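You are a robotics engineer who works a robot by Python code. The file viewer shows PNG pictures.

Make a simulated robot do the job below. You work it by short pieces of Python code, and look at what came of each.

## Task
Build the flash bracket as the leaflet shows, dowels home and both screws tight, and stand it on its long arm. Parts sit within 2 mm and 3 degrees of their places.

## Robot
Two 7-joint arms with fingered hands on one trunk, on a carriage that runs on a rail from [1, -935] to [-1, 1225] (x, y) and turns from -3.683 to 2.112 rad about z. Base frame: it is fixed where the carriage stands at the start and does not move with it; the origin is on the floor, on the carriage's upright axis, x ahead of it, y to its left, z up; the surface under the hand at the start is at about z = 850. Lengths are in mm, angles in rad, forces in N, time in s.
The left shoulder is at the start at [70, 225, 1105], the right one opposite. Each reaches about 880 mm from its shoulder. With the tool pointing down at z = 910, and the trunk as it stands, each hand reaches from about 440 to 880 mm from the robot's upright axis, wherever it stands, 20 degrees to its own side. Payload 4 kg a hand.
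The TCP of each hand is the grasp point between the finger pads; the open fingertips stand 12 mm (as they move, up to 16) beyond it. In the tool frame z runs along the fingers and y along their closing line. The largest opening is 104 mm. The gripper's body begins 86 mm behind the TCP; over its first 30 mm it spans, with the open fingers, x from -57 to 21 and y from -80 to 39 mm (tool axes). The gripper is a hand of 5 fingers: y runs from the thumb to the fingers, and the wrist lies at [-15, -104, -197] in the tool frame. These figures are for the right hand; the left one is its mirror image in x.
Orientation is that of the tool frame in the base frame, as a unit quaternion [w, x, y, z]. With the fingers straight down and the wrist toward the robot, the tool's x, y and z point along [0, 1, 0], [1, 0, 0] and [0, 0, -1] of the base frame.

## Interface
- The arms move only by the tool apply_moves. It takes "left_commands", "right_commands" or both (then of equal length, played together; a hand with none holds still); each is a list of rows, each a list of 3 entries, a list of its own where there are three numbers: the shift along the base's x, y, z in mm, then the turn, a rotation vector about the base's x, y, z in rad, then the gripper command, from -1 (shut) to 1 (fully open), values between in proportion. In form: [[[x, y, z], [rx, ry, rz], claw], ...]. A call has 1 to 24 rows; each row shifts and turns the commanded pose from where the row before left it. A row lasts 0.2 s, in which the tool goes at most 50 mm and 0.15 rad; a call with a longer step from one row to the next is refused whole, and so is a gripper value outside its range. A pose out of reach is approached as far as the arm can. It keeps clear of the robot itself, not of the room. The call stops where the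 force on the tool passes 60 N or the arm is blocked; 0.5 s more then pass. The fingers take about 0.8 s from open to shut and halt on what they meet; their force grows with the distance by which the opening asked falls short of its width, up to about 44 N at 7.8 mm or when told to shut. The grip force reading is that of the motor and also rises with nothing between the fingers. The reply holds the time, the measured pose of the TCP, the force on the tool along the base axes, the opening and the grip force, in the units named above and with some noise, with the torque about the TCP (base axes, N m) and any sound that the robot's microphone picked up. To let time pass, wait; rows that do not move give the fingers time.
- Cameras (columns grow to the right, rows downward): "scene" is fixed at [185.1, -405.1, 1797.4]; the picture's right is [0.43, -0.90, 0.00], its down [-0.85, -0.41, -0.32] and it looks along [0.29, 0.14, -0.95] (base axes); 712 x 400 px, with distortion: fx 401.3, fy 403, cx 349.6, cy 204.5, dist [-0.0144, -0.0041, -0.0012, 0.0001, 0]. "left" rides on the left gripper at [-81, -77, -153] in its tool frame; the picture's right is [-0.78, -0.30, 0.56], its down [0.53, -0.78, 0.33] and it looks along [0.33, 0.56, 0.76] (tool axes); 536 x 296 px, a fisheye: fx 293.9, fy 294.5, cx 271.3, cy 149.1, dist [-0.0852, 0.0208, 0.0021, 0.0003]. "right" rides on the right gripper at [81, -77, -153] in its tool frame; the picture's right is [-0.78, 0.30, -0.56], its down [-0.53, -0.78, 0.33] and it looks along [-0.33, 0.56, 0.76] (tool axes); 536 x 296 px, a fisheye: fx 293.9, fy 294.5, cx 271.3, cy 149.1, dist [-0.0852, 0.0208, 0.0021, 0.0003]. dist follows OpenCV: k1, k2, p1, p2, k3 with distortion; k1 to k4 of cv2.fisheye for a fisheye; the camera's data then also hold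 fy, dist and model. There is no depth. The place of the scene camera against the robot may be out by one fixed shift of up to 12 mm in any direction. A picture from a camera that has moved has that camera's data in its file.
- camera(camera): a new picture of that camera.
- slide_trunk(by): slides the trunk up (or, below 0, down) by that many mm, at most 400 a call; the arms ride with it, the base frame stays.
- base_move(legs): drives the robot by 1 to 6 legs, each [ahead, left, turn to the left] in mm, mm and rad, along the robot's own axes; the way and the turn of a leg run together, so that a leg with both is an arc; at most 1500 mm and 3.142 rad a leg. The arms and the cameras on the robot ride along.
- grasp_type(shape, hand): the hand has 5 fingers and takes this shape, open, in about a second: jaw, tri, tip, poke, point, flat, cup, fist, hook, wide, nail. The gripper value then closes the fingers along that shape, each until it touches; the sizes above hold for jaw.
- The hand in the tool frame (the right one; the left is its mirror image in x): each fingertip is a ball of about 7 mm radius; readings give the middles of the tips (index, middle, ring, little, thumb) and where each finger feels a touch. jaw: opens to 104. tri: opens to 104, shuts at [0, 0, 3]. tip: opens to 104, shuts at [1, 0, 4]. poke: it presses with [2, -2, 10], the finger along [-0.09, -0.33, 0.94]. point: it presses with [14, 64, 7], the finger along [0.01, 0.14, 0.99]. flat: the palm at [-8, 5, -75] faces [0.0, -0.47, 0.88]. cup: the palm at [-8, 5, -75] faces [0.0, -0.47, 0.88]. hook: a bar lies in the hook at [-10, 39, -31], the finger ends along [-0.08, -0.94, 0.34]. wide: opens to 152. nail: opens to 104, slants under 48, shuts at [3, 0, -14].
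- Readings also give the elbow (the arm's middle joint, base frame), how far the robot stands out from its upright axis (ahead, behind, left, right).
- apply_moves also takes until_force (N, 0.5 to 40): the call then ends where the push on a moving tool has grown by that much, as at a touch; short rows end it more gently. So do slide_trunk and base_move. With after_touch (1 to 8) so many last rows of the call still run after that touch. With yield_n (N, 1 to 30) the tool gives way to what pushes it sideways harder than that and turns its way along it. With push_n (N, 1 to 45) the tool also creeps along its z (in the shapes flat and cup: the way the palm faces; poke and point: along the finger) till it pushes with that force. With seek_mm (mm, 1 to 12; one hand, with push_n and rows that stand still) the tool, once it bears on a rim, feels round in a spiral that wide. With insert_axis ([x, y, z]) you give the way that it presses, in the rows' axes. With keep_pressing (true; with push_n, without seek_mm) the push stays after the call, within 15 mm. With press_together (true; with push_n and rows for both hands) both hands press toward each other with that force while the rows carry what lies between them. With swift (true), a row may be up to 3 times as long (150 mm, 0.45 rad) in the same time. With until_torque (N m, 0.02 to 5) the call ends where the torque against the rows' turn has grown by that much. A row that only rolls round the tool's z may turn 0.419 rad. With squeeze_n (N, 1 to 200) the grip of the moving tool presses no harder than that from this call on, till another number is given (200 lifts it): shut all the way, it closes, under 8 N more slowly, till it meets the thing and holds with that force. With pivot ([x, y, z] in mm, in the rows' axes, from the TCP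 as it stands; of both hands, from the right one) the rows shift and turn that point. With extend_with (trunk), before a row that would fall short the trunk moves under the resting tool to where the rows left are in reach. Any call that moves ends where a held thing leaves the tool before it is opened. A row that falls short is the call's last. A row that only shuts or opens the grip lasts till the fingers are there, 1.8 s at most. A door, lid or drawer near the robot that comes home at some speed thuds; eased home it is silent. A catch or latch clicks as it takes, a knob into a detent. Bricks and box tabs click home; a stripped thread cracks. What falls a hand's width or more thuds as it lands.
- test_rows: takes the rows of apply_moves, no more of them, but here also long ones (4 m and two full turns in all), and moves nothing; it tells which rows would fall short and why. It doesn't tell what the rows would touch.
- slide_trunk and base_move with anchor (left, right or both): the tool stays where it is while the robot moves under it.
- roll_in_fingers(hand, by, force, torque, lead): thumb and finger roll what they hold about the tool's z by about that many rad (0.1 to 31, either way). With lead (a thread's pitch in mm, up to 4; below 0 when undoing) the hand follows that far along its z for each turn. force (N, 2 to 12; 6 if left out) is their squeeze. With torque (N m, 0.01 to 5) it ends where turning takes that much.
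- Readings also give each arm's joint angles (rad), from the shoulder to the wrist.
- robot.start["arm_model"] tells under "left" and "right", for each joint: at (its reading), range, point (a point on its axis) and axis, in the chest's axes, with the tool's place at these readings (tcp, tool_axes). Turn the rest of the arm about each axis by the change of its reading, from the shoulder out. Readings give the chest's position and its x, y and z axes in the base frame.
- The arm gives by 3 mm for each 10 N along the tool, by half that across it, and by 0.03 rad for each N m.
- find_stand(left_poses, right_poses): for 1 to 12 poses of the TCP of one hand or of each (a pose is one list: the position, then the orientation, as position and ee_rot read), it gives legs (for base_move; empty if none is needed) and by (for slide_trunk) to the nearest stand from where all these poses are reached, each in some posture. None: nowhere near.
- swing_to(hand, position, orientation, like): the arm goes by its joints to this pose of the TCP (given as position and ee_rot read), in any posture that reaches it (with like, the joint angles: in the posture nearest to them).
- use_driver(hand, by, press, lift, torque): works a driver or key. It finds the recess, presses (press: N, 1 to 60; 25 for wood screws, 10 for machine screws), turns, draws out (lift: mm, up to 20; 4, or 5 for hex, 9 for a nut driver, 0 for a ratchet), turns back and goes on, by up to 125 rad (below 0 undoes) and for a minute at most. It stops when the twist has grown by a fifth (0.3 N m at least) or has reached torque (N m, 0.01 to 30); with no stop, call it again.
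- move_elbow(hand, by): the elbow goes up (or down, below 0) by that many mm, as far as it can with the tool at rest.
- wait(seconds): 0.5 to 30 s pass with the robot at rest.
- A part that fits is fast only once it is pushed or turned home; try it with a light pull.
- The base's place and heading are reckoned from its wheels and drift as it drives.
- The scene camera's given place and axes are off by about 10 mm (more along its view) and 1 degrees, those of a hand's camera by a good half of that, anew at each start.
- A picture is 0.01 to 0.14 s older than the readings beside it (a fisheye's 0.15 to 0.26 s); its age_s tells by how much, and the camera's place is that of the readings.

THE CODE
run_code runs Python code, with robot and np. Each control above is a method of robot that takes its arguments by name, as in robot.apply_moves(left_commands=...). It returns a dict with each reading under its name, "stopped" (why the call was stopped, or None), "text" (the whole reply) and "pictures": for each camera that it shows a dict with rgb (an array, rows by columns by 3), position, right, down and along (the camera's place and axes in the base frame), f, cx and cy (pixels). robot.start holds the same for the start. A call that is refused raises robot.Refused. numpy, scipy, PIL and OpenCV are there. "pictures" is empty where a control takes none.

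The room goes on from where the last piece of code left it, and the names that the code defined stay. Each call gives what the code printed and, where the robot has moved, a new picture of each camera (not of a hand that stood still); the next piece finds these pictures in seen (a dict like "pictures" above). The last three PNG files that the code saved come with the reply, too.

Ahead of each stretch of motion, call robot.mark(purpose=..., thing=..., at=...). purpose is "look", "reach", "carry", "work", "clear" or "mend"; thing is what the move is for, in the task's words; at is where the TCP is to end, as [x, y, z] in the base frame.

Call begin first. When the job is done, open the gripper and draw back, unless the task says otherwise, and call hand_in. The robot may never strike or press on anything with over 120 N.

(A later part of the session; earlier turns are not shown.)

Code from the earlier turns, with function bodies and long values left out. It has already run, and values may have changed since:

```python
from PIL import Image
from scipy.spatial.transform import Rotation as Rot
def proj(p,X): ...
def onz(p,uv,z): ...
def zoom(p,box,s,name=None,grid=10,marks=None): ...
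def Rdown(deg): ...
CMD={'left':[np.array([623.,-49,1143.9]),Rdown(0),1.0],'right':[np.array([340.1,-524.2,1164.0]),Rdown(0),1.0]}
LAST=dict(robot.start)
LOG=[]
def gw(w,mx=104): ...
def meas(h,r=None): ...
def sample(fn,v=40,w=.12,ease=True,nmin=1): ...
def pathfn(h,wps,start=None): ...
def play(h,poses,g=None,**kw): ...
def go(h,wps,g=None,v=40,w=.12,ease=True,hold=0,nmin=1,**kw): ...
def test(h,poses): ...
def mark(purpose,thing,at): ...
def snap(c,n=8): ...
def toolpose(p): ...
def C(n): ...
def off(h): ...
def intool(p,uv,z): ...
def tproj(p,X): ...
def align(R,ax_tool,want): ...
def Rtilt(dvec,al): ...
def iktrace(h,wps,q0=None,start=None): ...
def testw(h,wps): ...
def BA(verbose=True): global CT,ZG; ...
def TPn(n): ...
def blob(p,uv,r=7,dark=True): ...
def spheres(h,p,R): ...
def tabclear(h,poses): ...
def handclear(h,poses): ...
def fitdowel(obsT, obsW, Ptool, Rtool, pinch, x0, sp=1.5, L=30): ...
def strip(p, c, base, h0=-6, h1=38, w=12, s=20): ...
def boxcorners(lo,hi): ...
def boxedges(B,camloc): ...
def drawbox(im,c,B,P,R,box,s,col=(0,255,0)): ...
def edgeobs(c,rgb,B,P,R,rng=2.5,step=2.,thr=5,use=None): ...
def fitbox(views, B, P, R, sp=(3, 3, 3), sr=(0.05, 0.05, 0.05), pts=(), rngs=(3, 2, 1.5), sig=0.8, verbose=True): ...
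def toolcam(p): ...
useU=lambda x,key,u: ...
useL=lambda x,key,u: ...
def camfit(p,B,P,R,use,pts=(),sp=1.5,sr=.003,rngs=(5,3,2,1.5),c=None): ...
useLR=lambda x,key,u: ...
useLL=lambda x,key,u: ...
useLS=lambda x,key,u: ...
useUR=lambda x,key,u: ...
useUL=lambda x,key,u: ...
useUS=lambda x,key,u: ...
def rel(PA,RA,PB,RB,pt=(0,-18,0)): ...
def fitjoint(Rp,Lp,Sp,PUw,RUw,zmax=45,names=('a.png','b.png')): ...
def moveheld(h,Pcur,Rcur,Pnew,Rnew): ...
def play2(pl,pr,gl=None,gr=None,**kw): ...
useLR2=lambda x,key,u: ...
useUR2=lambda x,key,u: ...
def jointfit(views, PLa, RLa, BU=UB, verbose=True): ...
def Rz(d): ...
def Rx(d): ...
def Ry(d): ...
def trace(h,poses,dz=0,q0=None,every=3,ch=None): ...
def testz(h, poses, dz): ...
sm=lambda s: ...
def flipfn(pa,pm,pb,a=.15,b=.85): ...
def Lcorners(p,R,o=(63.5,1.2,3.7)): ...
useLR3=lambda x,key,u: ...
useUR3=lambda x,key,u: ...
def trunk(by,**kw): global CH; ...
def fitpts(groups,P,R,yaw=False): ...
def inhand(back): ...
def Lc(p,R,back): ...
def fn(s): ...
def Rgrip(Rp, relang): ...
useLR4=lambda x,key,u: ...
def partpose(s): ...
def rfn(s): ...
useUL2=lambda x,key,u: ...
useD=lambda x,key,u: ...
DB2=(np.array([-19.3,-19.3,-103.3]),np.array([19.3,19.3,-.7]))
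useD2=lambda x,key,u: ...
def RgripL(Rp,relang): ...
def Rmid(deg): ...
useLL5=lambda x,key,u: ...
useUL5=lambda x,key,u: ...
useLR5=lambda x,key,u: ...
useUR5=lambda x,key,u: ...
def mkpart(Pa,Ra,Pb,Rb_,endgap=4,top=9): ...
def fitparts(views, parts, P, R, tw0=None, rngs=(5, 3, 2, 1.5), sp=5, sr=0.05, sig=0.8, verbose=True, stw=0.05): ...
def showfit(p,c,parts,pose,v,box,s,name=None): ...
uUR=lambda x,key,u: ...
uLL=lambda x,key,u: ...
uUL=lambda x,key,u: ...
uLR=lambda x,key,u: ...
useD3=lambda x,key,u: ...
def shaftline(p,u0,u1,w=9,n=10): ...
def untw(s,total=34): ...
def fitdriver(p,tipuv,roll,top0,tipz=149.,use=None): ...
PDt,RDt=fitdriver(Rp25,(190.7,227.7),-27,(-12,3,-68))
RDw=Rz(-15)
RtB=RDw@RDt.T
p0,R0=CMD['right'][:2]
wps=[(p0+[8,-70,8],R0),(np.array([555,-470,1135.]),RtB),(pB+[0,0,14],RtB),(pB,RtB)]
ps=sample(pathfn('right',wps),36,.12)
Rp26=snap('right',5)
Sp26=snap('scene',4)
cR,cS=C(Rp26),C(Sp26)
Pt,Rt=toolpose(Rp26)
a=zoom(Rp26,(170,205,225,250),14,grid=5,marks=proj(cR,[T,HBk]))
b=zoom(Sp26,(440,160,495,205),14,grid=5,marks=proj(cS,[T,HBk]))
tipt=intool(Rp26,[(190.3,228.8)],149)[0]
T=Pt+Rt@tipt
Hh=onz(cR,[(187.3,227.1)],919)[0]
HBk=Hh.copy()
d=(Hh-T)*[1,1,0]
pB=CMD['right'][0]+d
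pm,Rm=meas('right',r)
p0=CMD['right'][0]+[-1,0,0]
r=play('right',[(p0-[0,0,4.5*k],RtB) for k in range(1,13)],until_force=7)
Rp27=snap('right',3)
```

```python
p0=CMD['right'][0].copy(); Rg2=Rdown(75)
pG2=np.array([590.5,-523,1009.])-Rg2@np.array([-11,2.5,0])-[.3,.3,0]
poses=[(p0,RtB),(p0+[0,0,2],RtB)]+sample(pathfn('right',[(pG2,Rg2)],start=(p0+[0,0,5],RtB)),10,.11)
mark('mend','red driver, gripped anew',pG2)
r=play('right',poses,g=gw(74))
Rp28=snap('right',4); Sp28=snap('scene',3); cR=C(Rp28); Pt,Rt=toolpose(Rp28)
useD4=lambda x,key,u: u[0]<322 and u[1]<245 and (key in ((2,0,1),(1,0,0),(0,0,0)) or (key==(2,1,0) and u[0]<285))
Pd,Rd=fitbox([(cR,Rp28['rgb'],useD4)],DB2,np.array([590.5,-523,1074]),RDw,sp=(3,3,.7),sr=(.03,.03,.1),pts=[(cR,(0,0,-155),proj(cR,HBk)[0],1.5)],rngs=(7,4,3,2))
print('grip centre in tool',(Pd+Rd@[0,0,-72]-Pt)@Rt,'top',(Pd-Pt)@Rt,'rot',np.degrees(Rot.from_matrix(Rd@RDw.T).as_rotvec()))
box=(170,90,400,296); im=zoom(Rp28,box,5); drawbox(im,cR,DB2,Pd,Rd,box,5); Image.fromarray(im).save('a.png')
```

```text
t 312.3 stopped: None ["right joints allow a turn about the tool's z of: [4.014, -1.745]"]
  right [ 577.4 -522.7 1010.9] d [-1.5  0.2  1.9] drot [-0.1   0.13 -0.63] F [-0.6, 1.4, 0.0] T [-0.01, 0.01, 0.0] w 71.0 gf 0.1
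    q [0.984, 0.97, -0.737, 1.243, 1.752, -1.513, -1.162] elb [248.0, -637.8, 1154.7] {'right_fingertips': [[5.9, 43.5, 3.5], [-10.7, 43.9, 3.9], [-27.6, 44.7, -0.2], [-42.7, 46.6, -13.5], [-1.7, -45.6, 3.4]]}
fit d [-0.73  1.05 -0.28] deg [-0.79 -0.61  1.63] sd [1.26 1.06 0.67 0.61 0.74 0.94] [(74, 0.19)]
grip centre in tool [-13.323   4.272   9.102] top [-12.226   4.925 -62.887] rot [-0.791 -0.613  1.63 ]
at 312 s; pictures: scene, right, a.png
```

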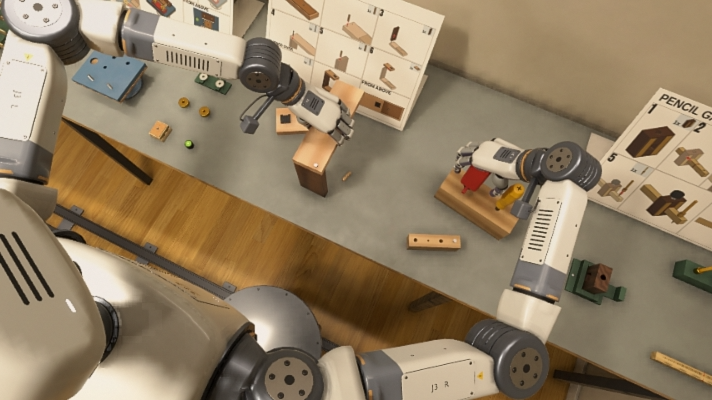

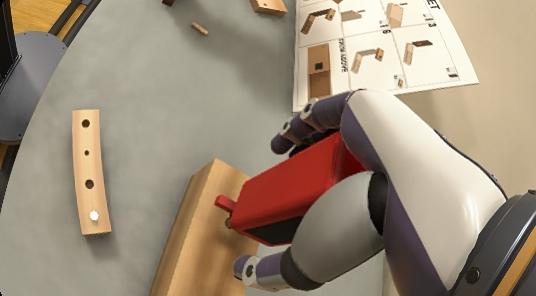

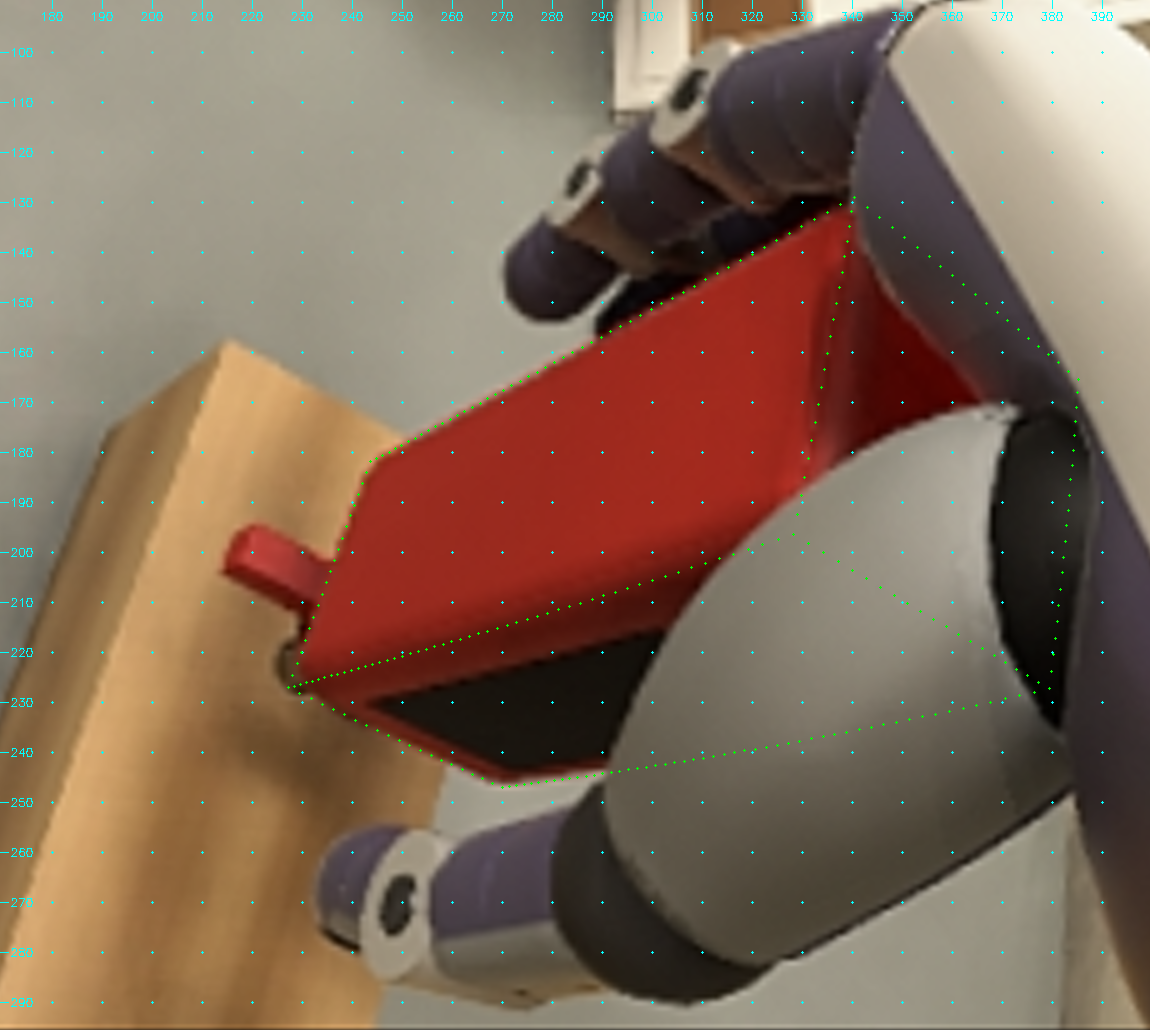

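```python
pR=snap('right',4); pL=snap('left',4); pS=snap('scene',4)
zoom(pR,(0,0,536,296),2,'a.png',grid=50); zoom(pL,(0,0,536,296),2,'b.png',grid=50); zoom(pS,(0,0,712,400),2,'c.png',grid=50)
print(LAST['text'])
```

```text
t: 312.3
left_position: [538.0, -178.6, 1012.1]
left_ee_rot: [-0.005, 0.996, -0.001, 0.093]
left_force: [0.7, -0.9, -2.4]
left_ft_torque: [-0.03, 0.02, 0.03]
left_width: 52.2
left_gripper_force: 43.9
left_shape: jaw
left_fingertips: [[-6.7, 41.7, 4.2], [11.1, 42.5, 3.5], [27.0, 42.6, -0.2], [42.8, 38.2, -12.6], [0.2, -34.3, 3.5]]
left_touch: [[-7.1, 39.3, 3.6], [11.0, 39.3, 4.2], [27.3, 39.6, 0.3], -, [-0.2, -30.0, 1.9]]
left_joint angles: [1.765, 0.4, -1.96, 1.656, 1.874, -0.599, -0.532]
left_elbow: [386.3, 201.6, 1309.6]
right_position: [577.4, -522.7, 1010.9]
right_ee_rot: [-0.001, 0.136, 0.991, -0.001]
right_force: [-0.6, 1.4, 0.0]
right_ft_torque: [-0.01, 0.01, 0.0]
right_width: 71.0
right_gripper_force: 0.1
right_shape: jaw
right_fingertips: [[5.9, 43.5, 3.5], [-10.7, 43.9, 3.9], [-27.6, 44.7, -0.2], [-42.7, 46.6, -13.5], [-1.7, -45.6, 3.4]]
right_joint angles: [0.984, 0.97, -0.737, 1.243, 1.752, -1.513, -1.162]
right_elbow: [248.0, -637.8, 1154.7]
right joints allow a turn about the tool's z of: [4.014, -1.745]
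trunk travel left (down, up): [-750.0, 190.0]
robot x, y, heading: [-0.1, -141.9, 0.001]
stands out: [643.0, 228.0, 1586.0, 1014.0]
chest position: [0.4, -141.0, 1255.4]
chest axes: [[1.0, 0.0, -0.0005], [0.0, 1.0, 0.0], [0.0005, 0.0, 1.0]]
at 312 s; pictures: a.png, b.png, c.png
```

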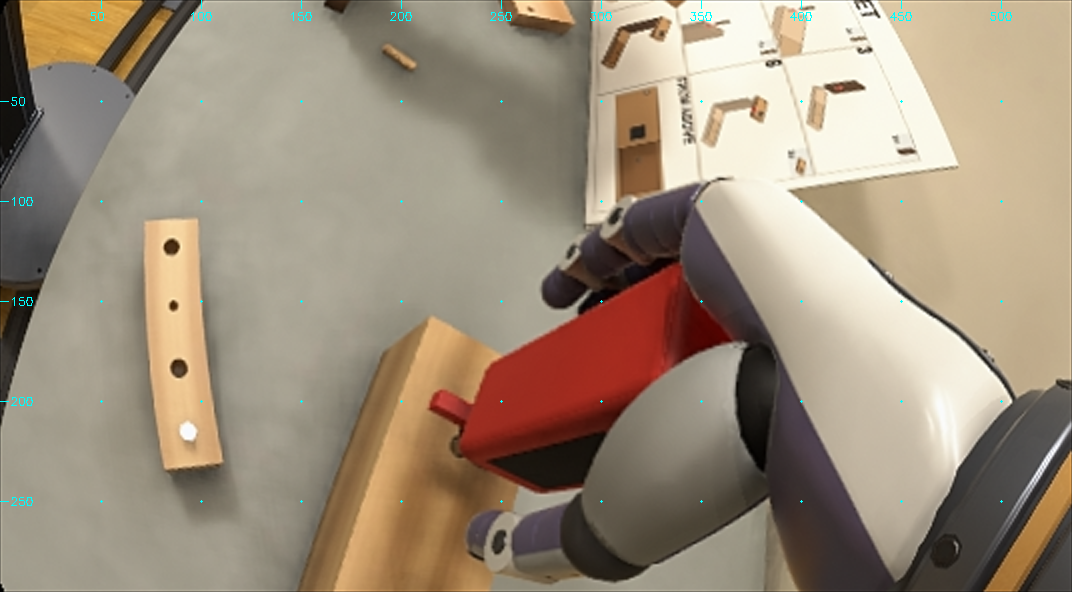

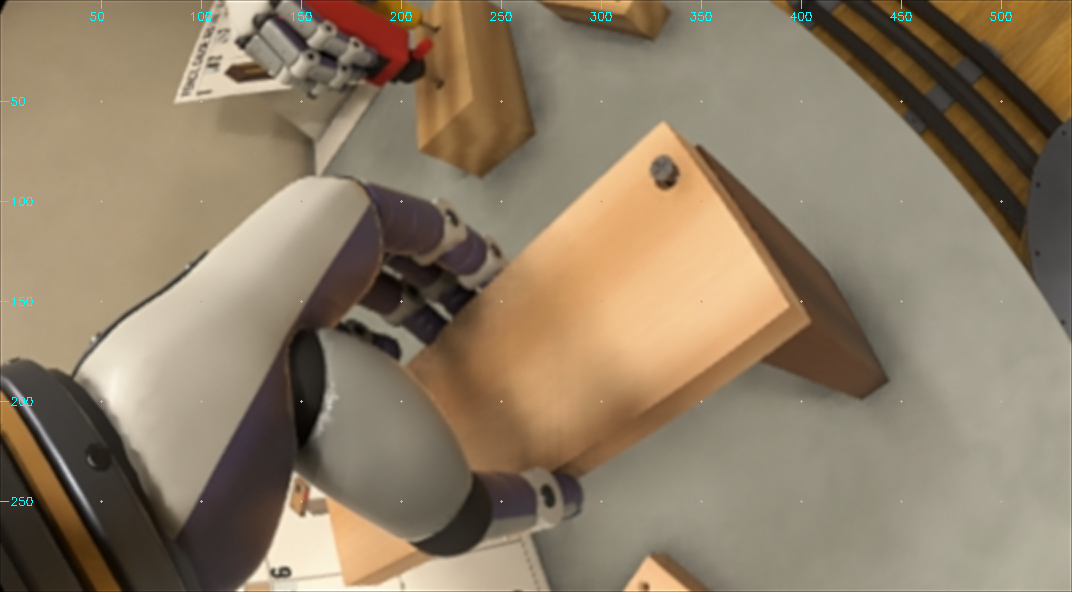

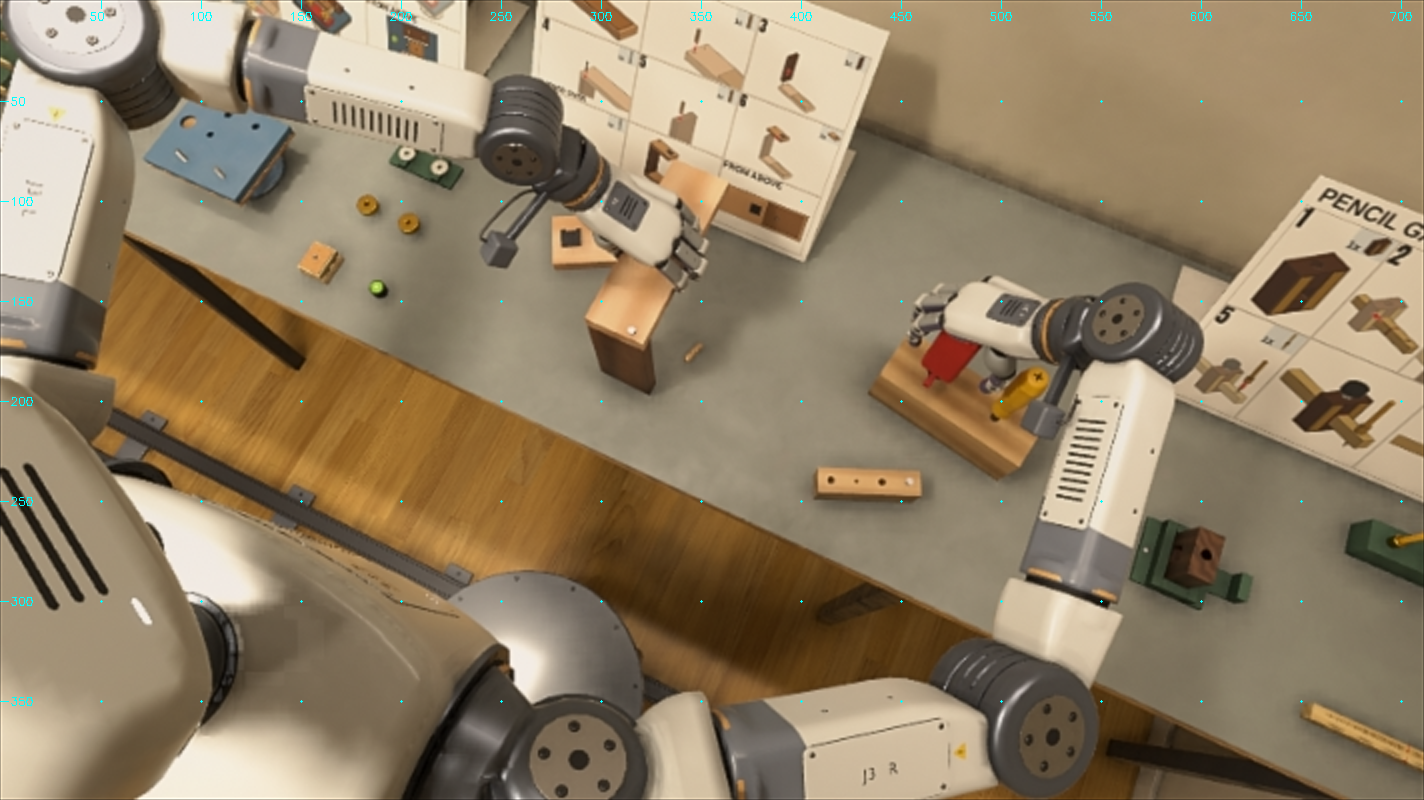

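```python
R=CMD['right'][1]
pG3=CMD['right'][0]+R@np.array([-2.0,1.6,5.5])
R3=Rz(1.0)@R
mark('reach','driver',pG3)
r=go('right',[(pG3,R3)],g=gw(60),v=4,nmin=3,ease=False,squeeze_n=200)
r=play('right',[(pG3,R3)]*2,g=-1,squeeze_n=200)
p=snap('right',4); zoom(p,(170,90,400,296),5,'a.png')
```

```text
t 313.4 stopped: None ["right joints allow a turn about the tool's z of: [4.014, -1.745]"]
  right [ 578.3 -522.3 1006.4] d [-3.  -0.5  2.9] drot [-0.1   0.13 -0.59] F [0.0, 0.4, 0.4] T [-0.03, 0.01, 0.0] w 57.7 gf 0.0
    q [0.984, 0.958, -0.74, 1.222, 1.749, -1.52, -1.187] elb [250.2, -638.1, 1152.1] {'right_fingertips': [[5.9, 37.1, 4.3], [-11.3, 35.8, 3.2], [-26.2, 37.9, -0.7], [-43.9, 39.3, -11.9], [-0.3, -36.9, 3.1]]}
t 315.4 stopped: None ["right joints allow a turn about the tool's z of: [4.014, -1.745]"]
  right [ 579.5 -521.5 1005. ] d [-1.8  0.3  1.5] drot [-0.01 -0.11 -0.59] F [2.0, 2.5, 0.0] T [0.1, -0.07, 0.04] w 28.8 gf 43.3
    q [0.984, 0.956, -0.738, 1.222, 1.751, -1.518, -1.189] elb [250.2, -635.1, 1154.3] {'right_mean force': [0.41, 0.88, -0.02], 'right_fingertips': [[4.4, 25.7, 4.1], [-12.5, 25.1, 4.5], [-26.9, 21.6, -0.6], [-40.9, 20.5, -11.8], [5.5, -22.6, 1.8]], 'right_touch': [[3.3, 21.8, 4.0], [-12.0, 21.4, 3.7], [-26.3, 17.7, -0.2], None, [3.5, -19.8, 1.6]]}
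at 315 s; pictures: scene, right, a.png
```

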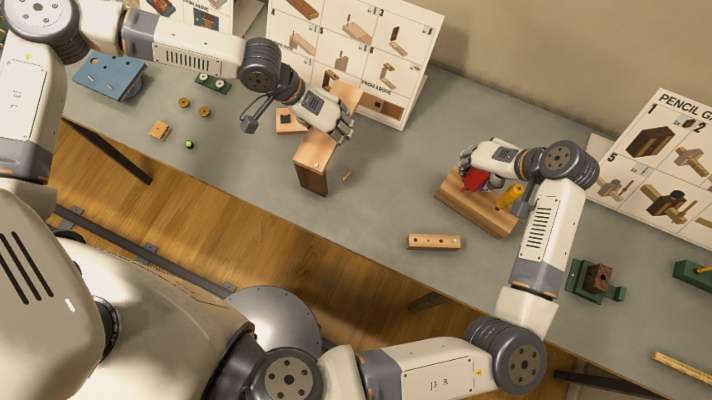

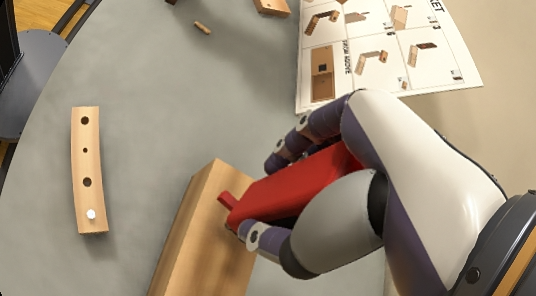

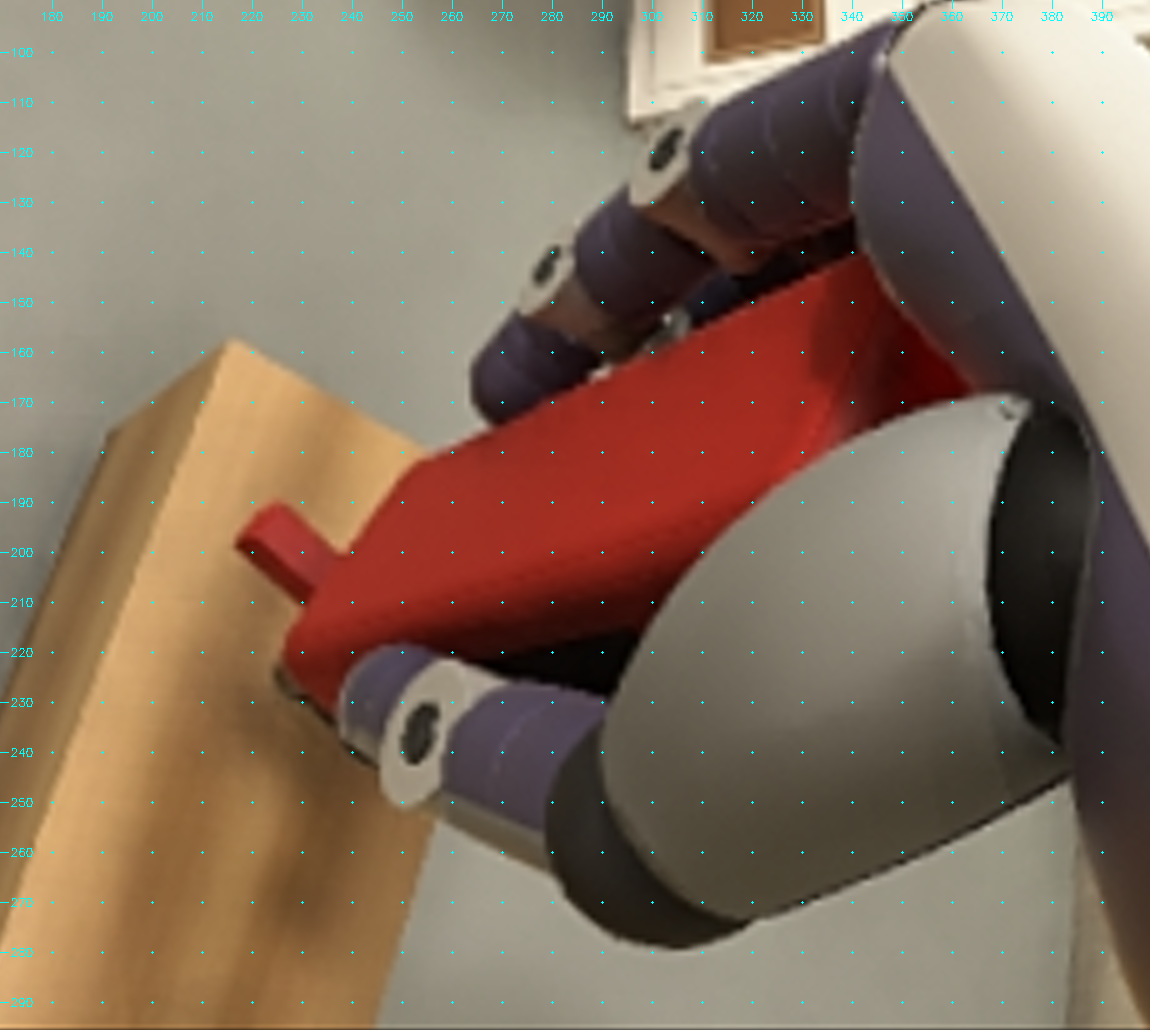

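```python
pU=pG3+[0,0,82]
mark('carry','driver',pU)
r=go('right',[(pU,R3)],v=18)
p=snap('right',6); pDr=p; zoom(p,(170,90,400,296),5,'a.png'); pL=snap('left',4); zoom(pL,(140,0,300,100),6,'b.png')
print(tproj(p,[[-11,2,151]]))
```

```text
t 317.2 stopped: None ["right joints allow a turn about the tool's z of: [4.189, -1.571]"]
  right [ 578.7 -523.1 1087.8] d [-2.6 -1.3  2.3] drot [ 0.03  0.23 -0.48] F [0.3, 0.3, -4.2] T [0.01, 0.02, 0.01] w 27.7 gf 44.1
    q [1.141, 0.956, -0.73, 1.223, 1.761, -1.656, -1.091] elb [265.9, -638.2, 1184.5] {'right_fingertips': [[6.1, 24.9, 3.4], [-12.5, 25.7, 3.0], [-27.6, 24.5, 0.0], [-40.9, 20.5, -11.8], [0.6, -24.1, 2.0]], 'right_touch': [[3.7, 21.8, 3.1], [-11.4, 21.0, 3.4], [-25.9, 19.3, 0.0], None, [0.6, -18.1, 2.2]]}
[[201.829 228.866]]
at 317 s; pictures: scene, right, a.png, b.png
```

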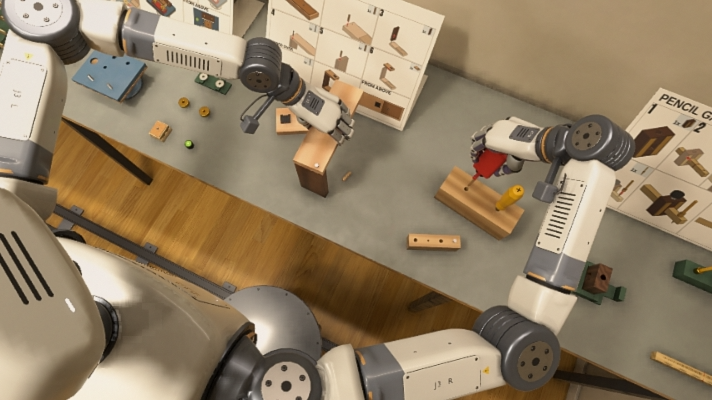

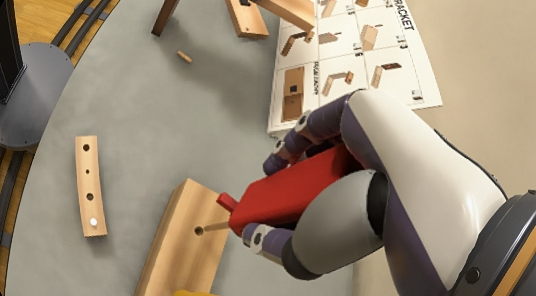

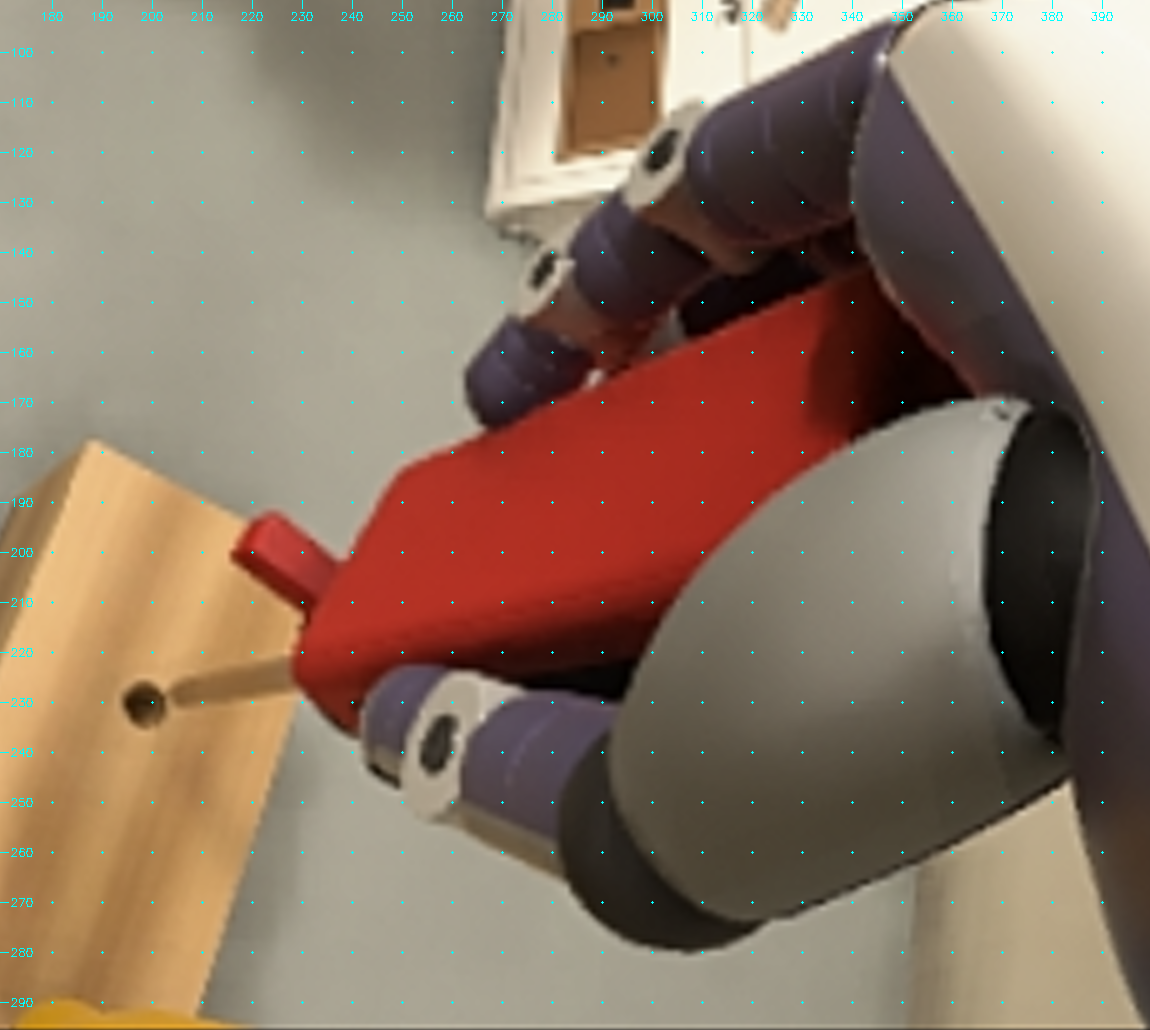

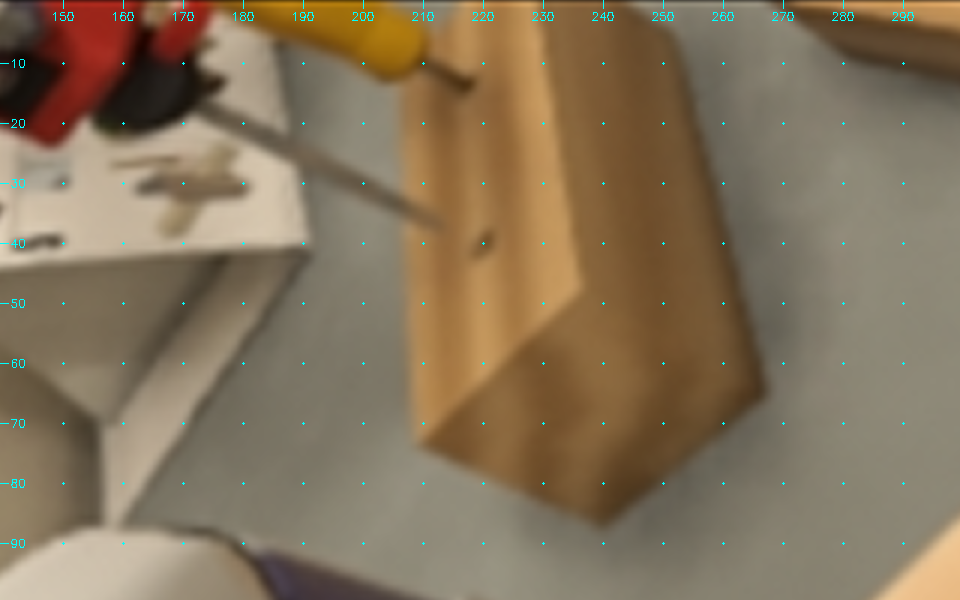

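```python
print([ (u.round(1),round(w,1)) for u,w in shaftline(pDr,(206,228.1),(226,224.3),w=6,n=6)])
Pd,Rd=fitdriver(pDr,(202.6,228.7),0,(-11,1,-68),tipz=149.5)
TIP=Pd+Rd@[0,0,-218]; AX=-Rd[:,2]
print(TIP,AX)
zoom(pDr,(190,215,240,240),20,'b.png',grid=5,marks=[(202.6,228.7)])
pL=snap('left',8); pL0=pL; zoom(pL,(310,55,370,115),16,'c.png',grid=5)
```

```text
[(array([206. , 228.1]), np.float64(5.1)), (array([210. , 227.5]), np.float64(5.9)), (array([214.1, 227. ]), np.float64(6.9)), (array([218., 226.]), np.float64(7.0)), (array([222. , 225.1]), np.float64(7.1)), (array([226.1, 224.7]), np.float64(7.6))]
fit d [-2.61 -4.75  0.05] deg [-1.19  0.77  6.64] sd [0.65 0.79 0.96 0.21 0.18 0.48] [(64, 0.26)]
top [-13.6  -3.7 -68.4] tip [-11.4   2.1 149.5] at grip [-12.9  -1.8   3.5] rot [-1.5  0.7  6.6]
[-11.373   2.118 149.466] [0.01  0.027 1.   ]
at 317 s; pictures: a.png, b.png, c.png
```

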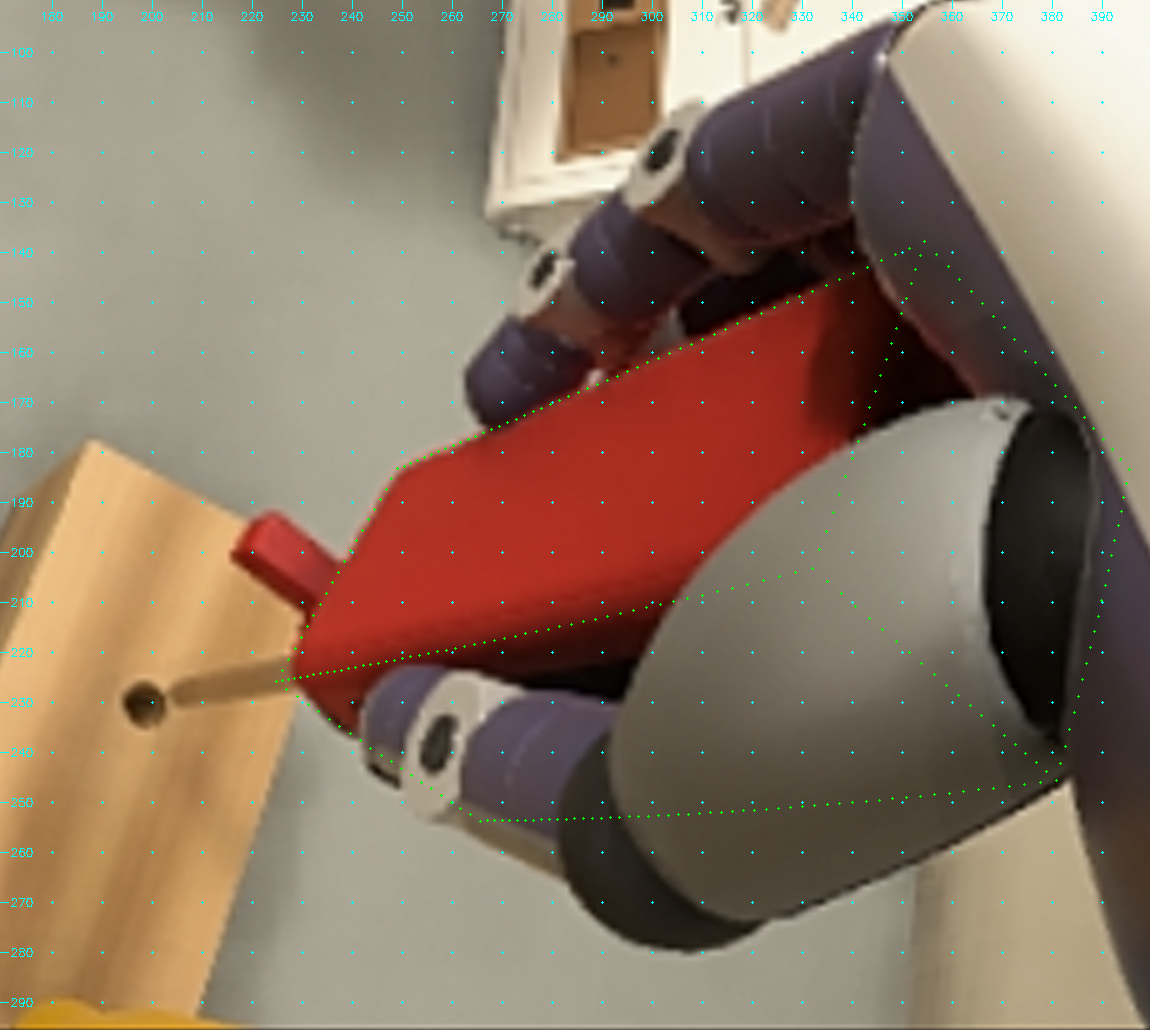

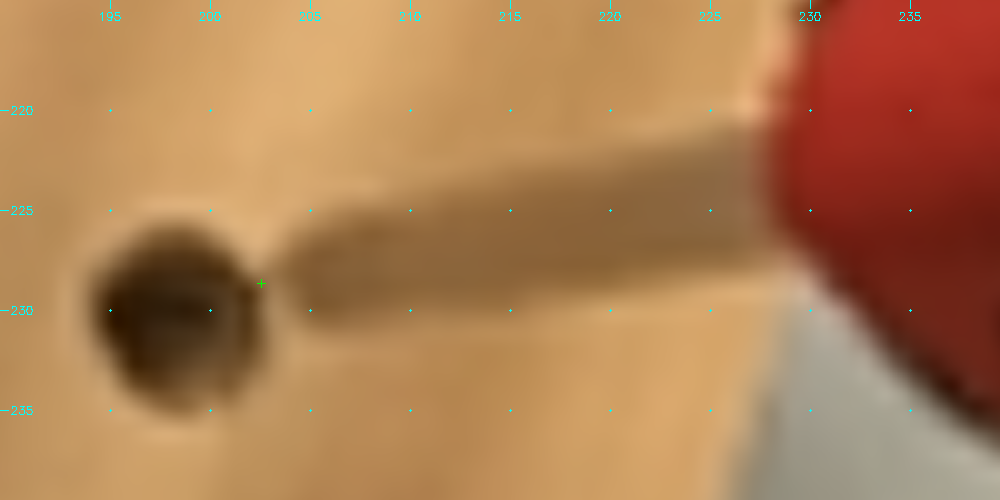

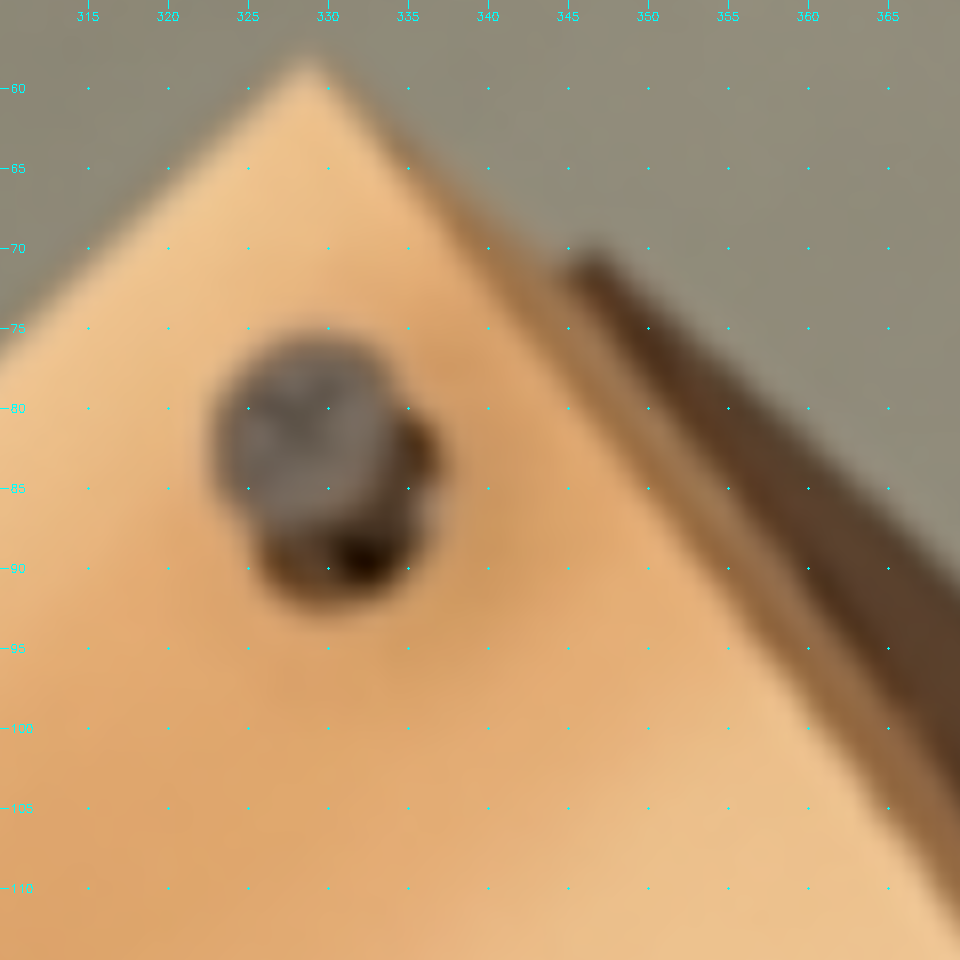

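```python
for i,l in enumerate(LOG):
    if l.get('t',0)>195:
        tx=[x for x in l['text'].split('\n') if not x.startswith(('left_','right_','trunk','robot x','stands','chest','t:','right joints','left joints'))]
        print(i,l['t'],l['stopped'],tx,'R',l['right_position'],l['right_force'],l['right_ft_torque'],'L',l['left_force'],l['left_ft_torque'])
```

```text
82 199.2 None [] R [589.9, -524.6, 1102.2] [-0.3, -0.7, -0.2] [0.0, 0.0, 0.02] L [2.8, 0.6, 9.2] [0.09, -0.06, 0.0]
83 200.6 None [] R [590.7, -523.8, 1024.8] [0.3, -0.5, 0.2] [0.01, 0.02, -0.01] L [1.8, -0.8, 8.2] [0.07, -0.05, -0.04]
84 202.1 None [] R [590.2, -524.8, 1004.5] [-0.7, -0.2, 0.8] [0.01, 0.03, 0.0] L [2.2, -0.2, 9.8] [0.14, -0.04, -0.01]
85 204.2 None [] R [590.3, -524.8, 1004.6] [0.3, -0.3, 0.5] [-0.06, 0.0, -0.02] L [1.3, -0.5, 9.6] [0.1, 0.03, -0.02]
86 204.6 None [] R [590.3, -524.9, 1004.7] [0.1, -0.7, 0.0] [-0.04, -0.01, 0.0] L [2.1, -0.7, 8.9] [0.11, -0.05, -0.05]
87 206.5 None [] R [590.5, -525.5, 1083.9] [-0.5, 0.3, -3.8] [-0.02, 0.03, 0.02] L [1.3, 0.4, 10.4] [0.12, -0.02, -0.03]
88 208.4 None [] R [442.6, -494.9, 1057.0] [0.2, -0.2, -4.1] [-0.04, -0.01, 0.02] L [1.7, 0.1, 9.5] [0.09, -0.03, -0.04]
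89 209.0 None [] R [442.0, -493.4, 1053.9] [-0.7, -0.8, -2.9] [-0.04, 0.02, 0.02] L [1.1, 0.2, 10.7] [0.11, -0.04, 0.0]
90 238.6 None ['turned: 0.0'] R [446.7, -492.5, 1083.6] [-0.8, -0.3, -3.0] [0.0, -0.02, 0.01] L [0.5, -0.2, 0.7] [0.0, -0.04, 0.02]
91 241.3 None [] R [450.9, -390.3, 1214.2] [-0.2, -0.5, -3.1] [-0.02, 0.02, 0.05] L [-0.3, -0.2, -0.2] [0.03, 0.0, -0.01]
92 244.8 None [] R [450.4, -390.8, 1214.2] [-0.1, 0.5, -3.2] [0.01, 0.02, 0.02] L [-0.8, 1.0, 0.2] [0.03, -0.01, 0.0]
93 248.4 None [] R [449.9, -391.1, 1215.7] [-0.4, 0.1, -2.8] [0.01, 0.03, -0.02] L [0.7, -0.5, 0.8] [0.0, 0.05, -0.01]
94 249.1 None [] R [449.6, -390.8, 1215.9] [-0.2, 0.0, -3.8] [0.0, 0.03, -0.01] L [-0.1, -0.9, -0.2] [0.01, 0.02, -0.01]
95 250.3 None [] R [449.7, -390.7, 1215.9] [0.3, 0.2, -2.6] [0.0, 0.01, -0.01] L [0.0, 1.4, 0.0] [0.03, 0.01, -0.16]
96 252.7 None [] R [450.1, -390.9, 1216.0] [0.3, 1.0, -2.7] [-0.02, 0.01, 0.01] L [-0.4, -0.6, -3.7] [0.04, -0.07, 0.02]
97 255.1 None [] R [453.7, -200.8, 1220.7] [0.1, 0.4, -3.0] [0.0, -0.01, 0.0] L [0.4, -0.7, -1.2] [0.07, 0.1, 0.03]
98 259.6 stopped in row 18 (right hand): the force on the tool changed by as much as was asked; the commanded pose now lies on the row's line, as far along as the tool got ["stopped in row 18 (right hand): the force on the tool changed by as much as was asked; the commanded pose now lies on the row's line, as far along as the tool got"] R [453.7, -202.2, 1187.1] [0.6, -0.2, -1.8] [-0.01, -0.01, -0.01] L [0.9, 0.1, -1.9] [0.07, 0.07, 0.01]
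99 288.6 the driver has come to a stand: the screw is home, or wants a harder push ['turned: 0.0', 'stopped: the driver has come to a stand: the screw is home, or wants a harder push'] R [461.6, -194.5, 1170.6] [-3.4, 0.8, 0.1] [0.04, 0.38, 0.04] L [2.6, 0.1, -2.3] [0.04, 0.04, 0.03]
100 290.3 None [] R [448.1, -198.3, 1170.5] [0.6, 3.0, -1.4] [0.35, -0.11, 0.06] L [-1.0, -1.8, -1.9] [0.11, 0.02, 0.11]
101 294.2 stopped in row 15 (right hand): the force on the tool changed by as much as was asked; the commanded pose now lies on the row's line, as far along as the tool got ["stopped in row 15 (right hand): the force on the tool changed by as much as was asked; the commanded pose now lies on the row's line, as far along as the tool got"] R [449.4, -195.1, 1167.7] [0.1, 0.5, 3.8] [0.02, 0.11, 0.24] L [0.5, -0.9, -4.1] [0.07, 0.01, -0.15]
102 295.1 None [] R [449.1, -194.7, 1167.5] [0.3, 0.0, 4.1] [0.07, 0.06, 0.23] L [0.5, -0.9, -2.7] [0.07, 0.05, -0.22]
103 297.9 None [] R [450.3, -202.9, 1166.3] [-1.1, 2.8, 1.5] [0.36, 0.18, -0.03] L [1.0, -2.4, -2.7] [0.21, 0.02, 0.2]
104 299.4 None [] R [451.4, -204.9, 1167.2] [0.1, 2.0, 3.8] [0.25, 0.07, 0.28] L [-0.6, -3.7, -3.5] [0.01, 0.02, 0.13]
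105 301.0 None [] R [452.8, -204.1, 1180.5] [-0.1, -0.3, -3.0] [-0.01, 0.03, 0.0] L [-0.1, -0.4, -1.9] [-0.06, 0.02, 0.07]
106 304.4 None [] R [584.2, -517.0, 1078.2] [-1.4, -0.8, -3.3] [0.02, 0.04, 0.02] L [-1.0, 0.2, -1.6] [0.03, 0.05, -0.02]
107 306.3 stopped in row 7 (right hand): the force on the tool changed by as much as was asked; the commanded pose now lies on the row's line, as far along as the tool got ["stopped in row 7 (right hand): the force on the tool changed by as much as was asked; the commanded pose now lies on the row's line, as far along as the tool got"] R [587.5, -514.7, 1055.1] [-0.3, 1.0, -4.0] [0.06, 0.06, 0.02] L [1.2, 0.3, -2.5] [0.07, 0.01, -0.01]
108 309.3 None [] R [584.6, -514.8, 1003.0] [1.8, -0.5, -1.4] [0.05, -0.11, 0.02] L [1.0, -0.5, -2.5] [-0.07, 0.01, 0.01]
109 312.3 None [] R [577.4, -522.7, 1010.9] [-0.6, 1.4, 0.0] [-0.01, 0.01, 0.0] L [0.7, -0.9, -2.4] [-0.03, 0.02, 0.03]
110 313.4 None [] R [578.3, -522.3, 1006.4] [0.0, 0.4, 0.4] [-0.03, 0.01, 0.0] L [-0.8, 0.0, -1.8] [-0.03, -0.05, 0.03]
111 315.4 None [] R [579.5, -521.5, 1005.0] [2.0, 2.5, 0.0] [0.1, -0.07, 0.04] L [0.6, 0.6, -2.6] [0.02, 0.01, -0.02]
112 317.2 None [] R [578.7, -523.1, 1087.8] [0.3, 0.3, -4.2] [0.01, 0.02, 0.01] L [-0.7, -0.3, -1.4] [0.03, -0.05, -0.01]
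at 317 s; pictures: none, as the robot has not moved
```

```python
AX=np.array([.005,.012,1.]);AX/=np.linalg.norm(AX)
Rs1=align(Rdown(65),AX,[0,0,-1])
Hh=np.array([455.5,-201,1021.7])
pA=Hh+[0,0,6.5]-Rs1@TIP
print(pA)
wps=[((560,-480,1130),None),((490,-310,1186),Rs1),(pA+[4,-22,8],Rs1),(pA,Rs1)]
poses=sample(pathfn('right',wps),35,.1)
print(len(poses),handclear('right',poses)); test('right',poses)
mark('carry','driver',pA)
r=play('right',poses+[poses[-1]])
pR=snap('right',6); pL=snap('left',6)
zoom(pR,(170,200,240,260),14,'a.png',grid=5); zoom(pL,(280,30,370,115),11,'b.png',grid=5)
```

```text
[ 444.378 -196.172 1177.622]
13 50
every row is in reach
right fingertips at the last pose, as now bent (base frame): [[448.0, -172.0, 1175.0], [464.0, -179.0, 1175.0], [477.0, -186.0, 1179.0], [489.0, -195.0, 1191.0], [431.0, -218.0, 1178.0]]
t 320.5 stopped: None ["right joints allow a turn about the tool's z of: [3.316, -3.142]"]
  right [ 442.1 -195.6 1179.6] d [-2.3  0.6  2. ] drot [ 0.3   0.07 -0.18] F [-0.9, -0.1, -4.0] T [0.04, 0.02, -0.01] w 28.2 gf 43.9
    q [1.347, 0.648, -0.894, 2.08, 1.52, -1.51, 0.23] elb [345.7, -559.2, 1207.5] {'right_fingertips': [[0.9, 23.9, 2.9], [-13.3, 25.1, 4.0], [-29.6, 23.1, 0.3], [-43.1, 20.7, -11.9], [-3.1, -24.0, 2.0]], 'right_touch': [[-1.8, 21.3, 2.9], [-11.7, 21.0, 4.4], [-28.8, 19.4, 0.3], [-39.6, 16.9, -11.9], [-3.1, -19.6, 1.7]]}
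at 321 s; pictures: scene, right, a.png, b.png
```

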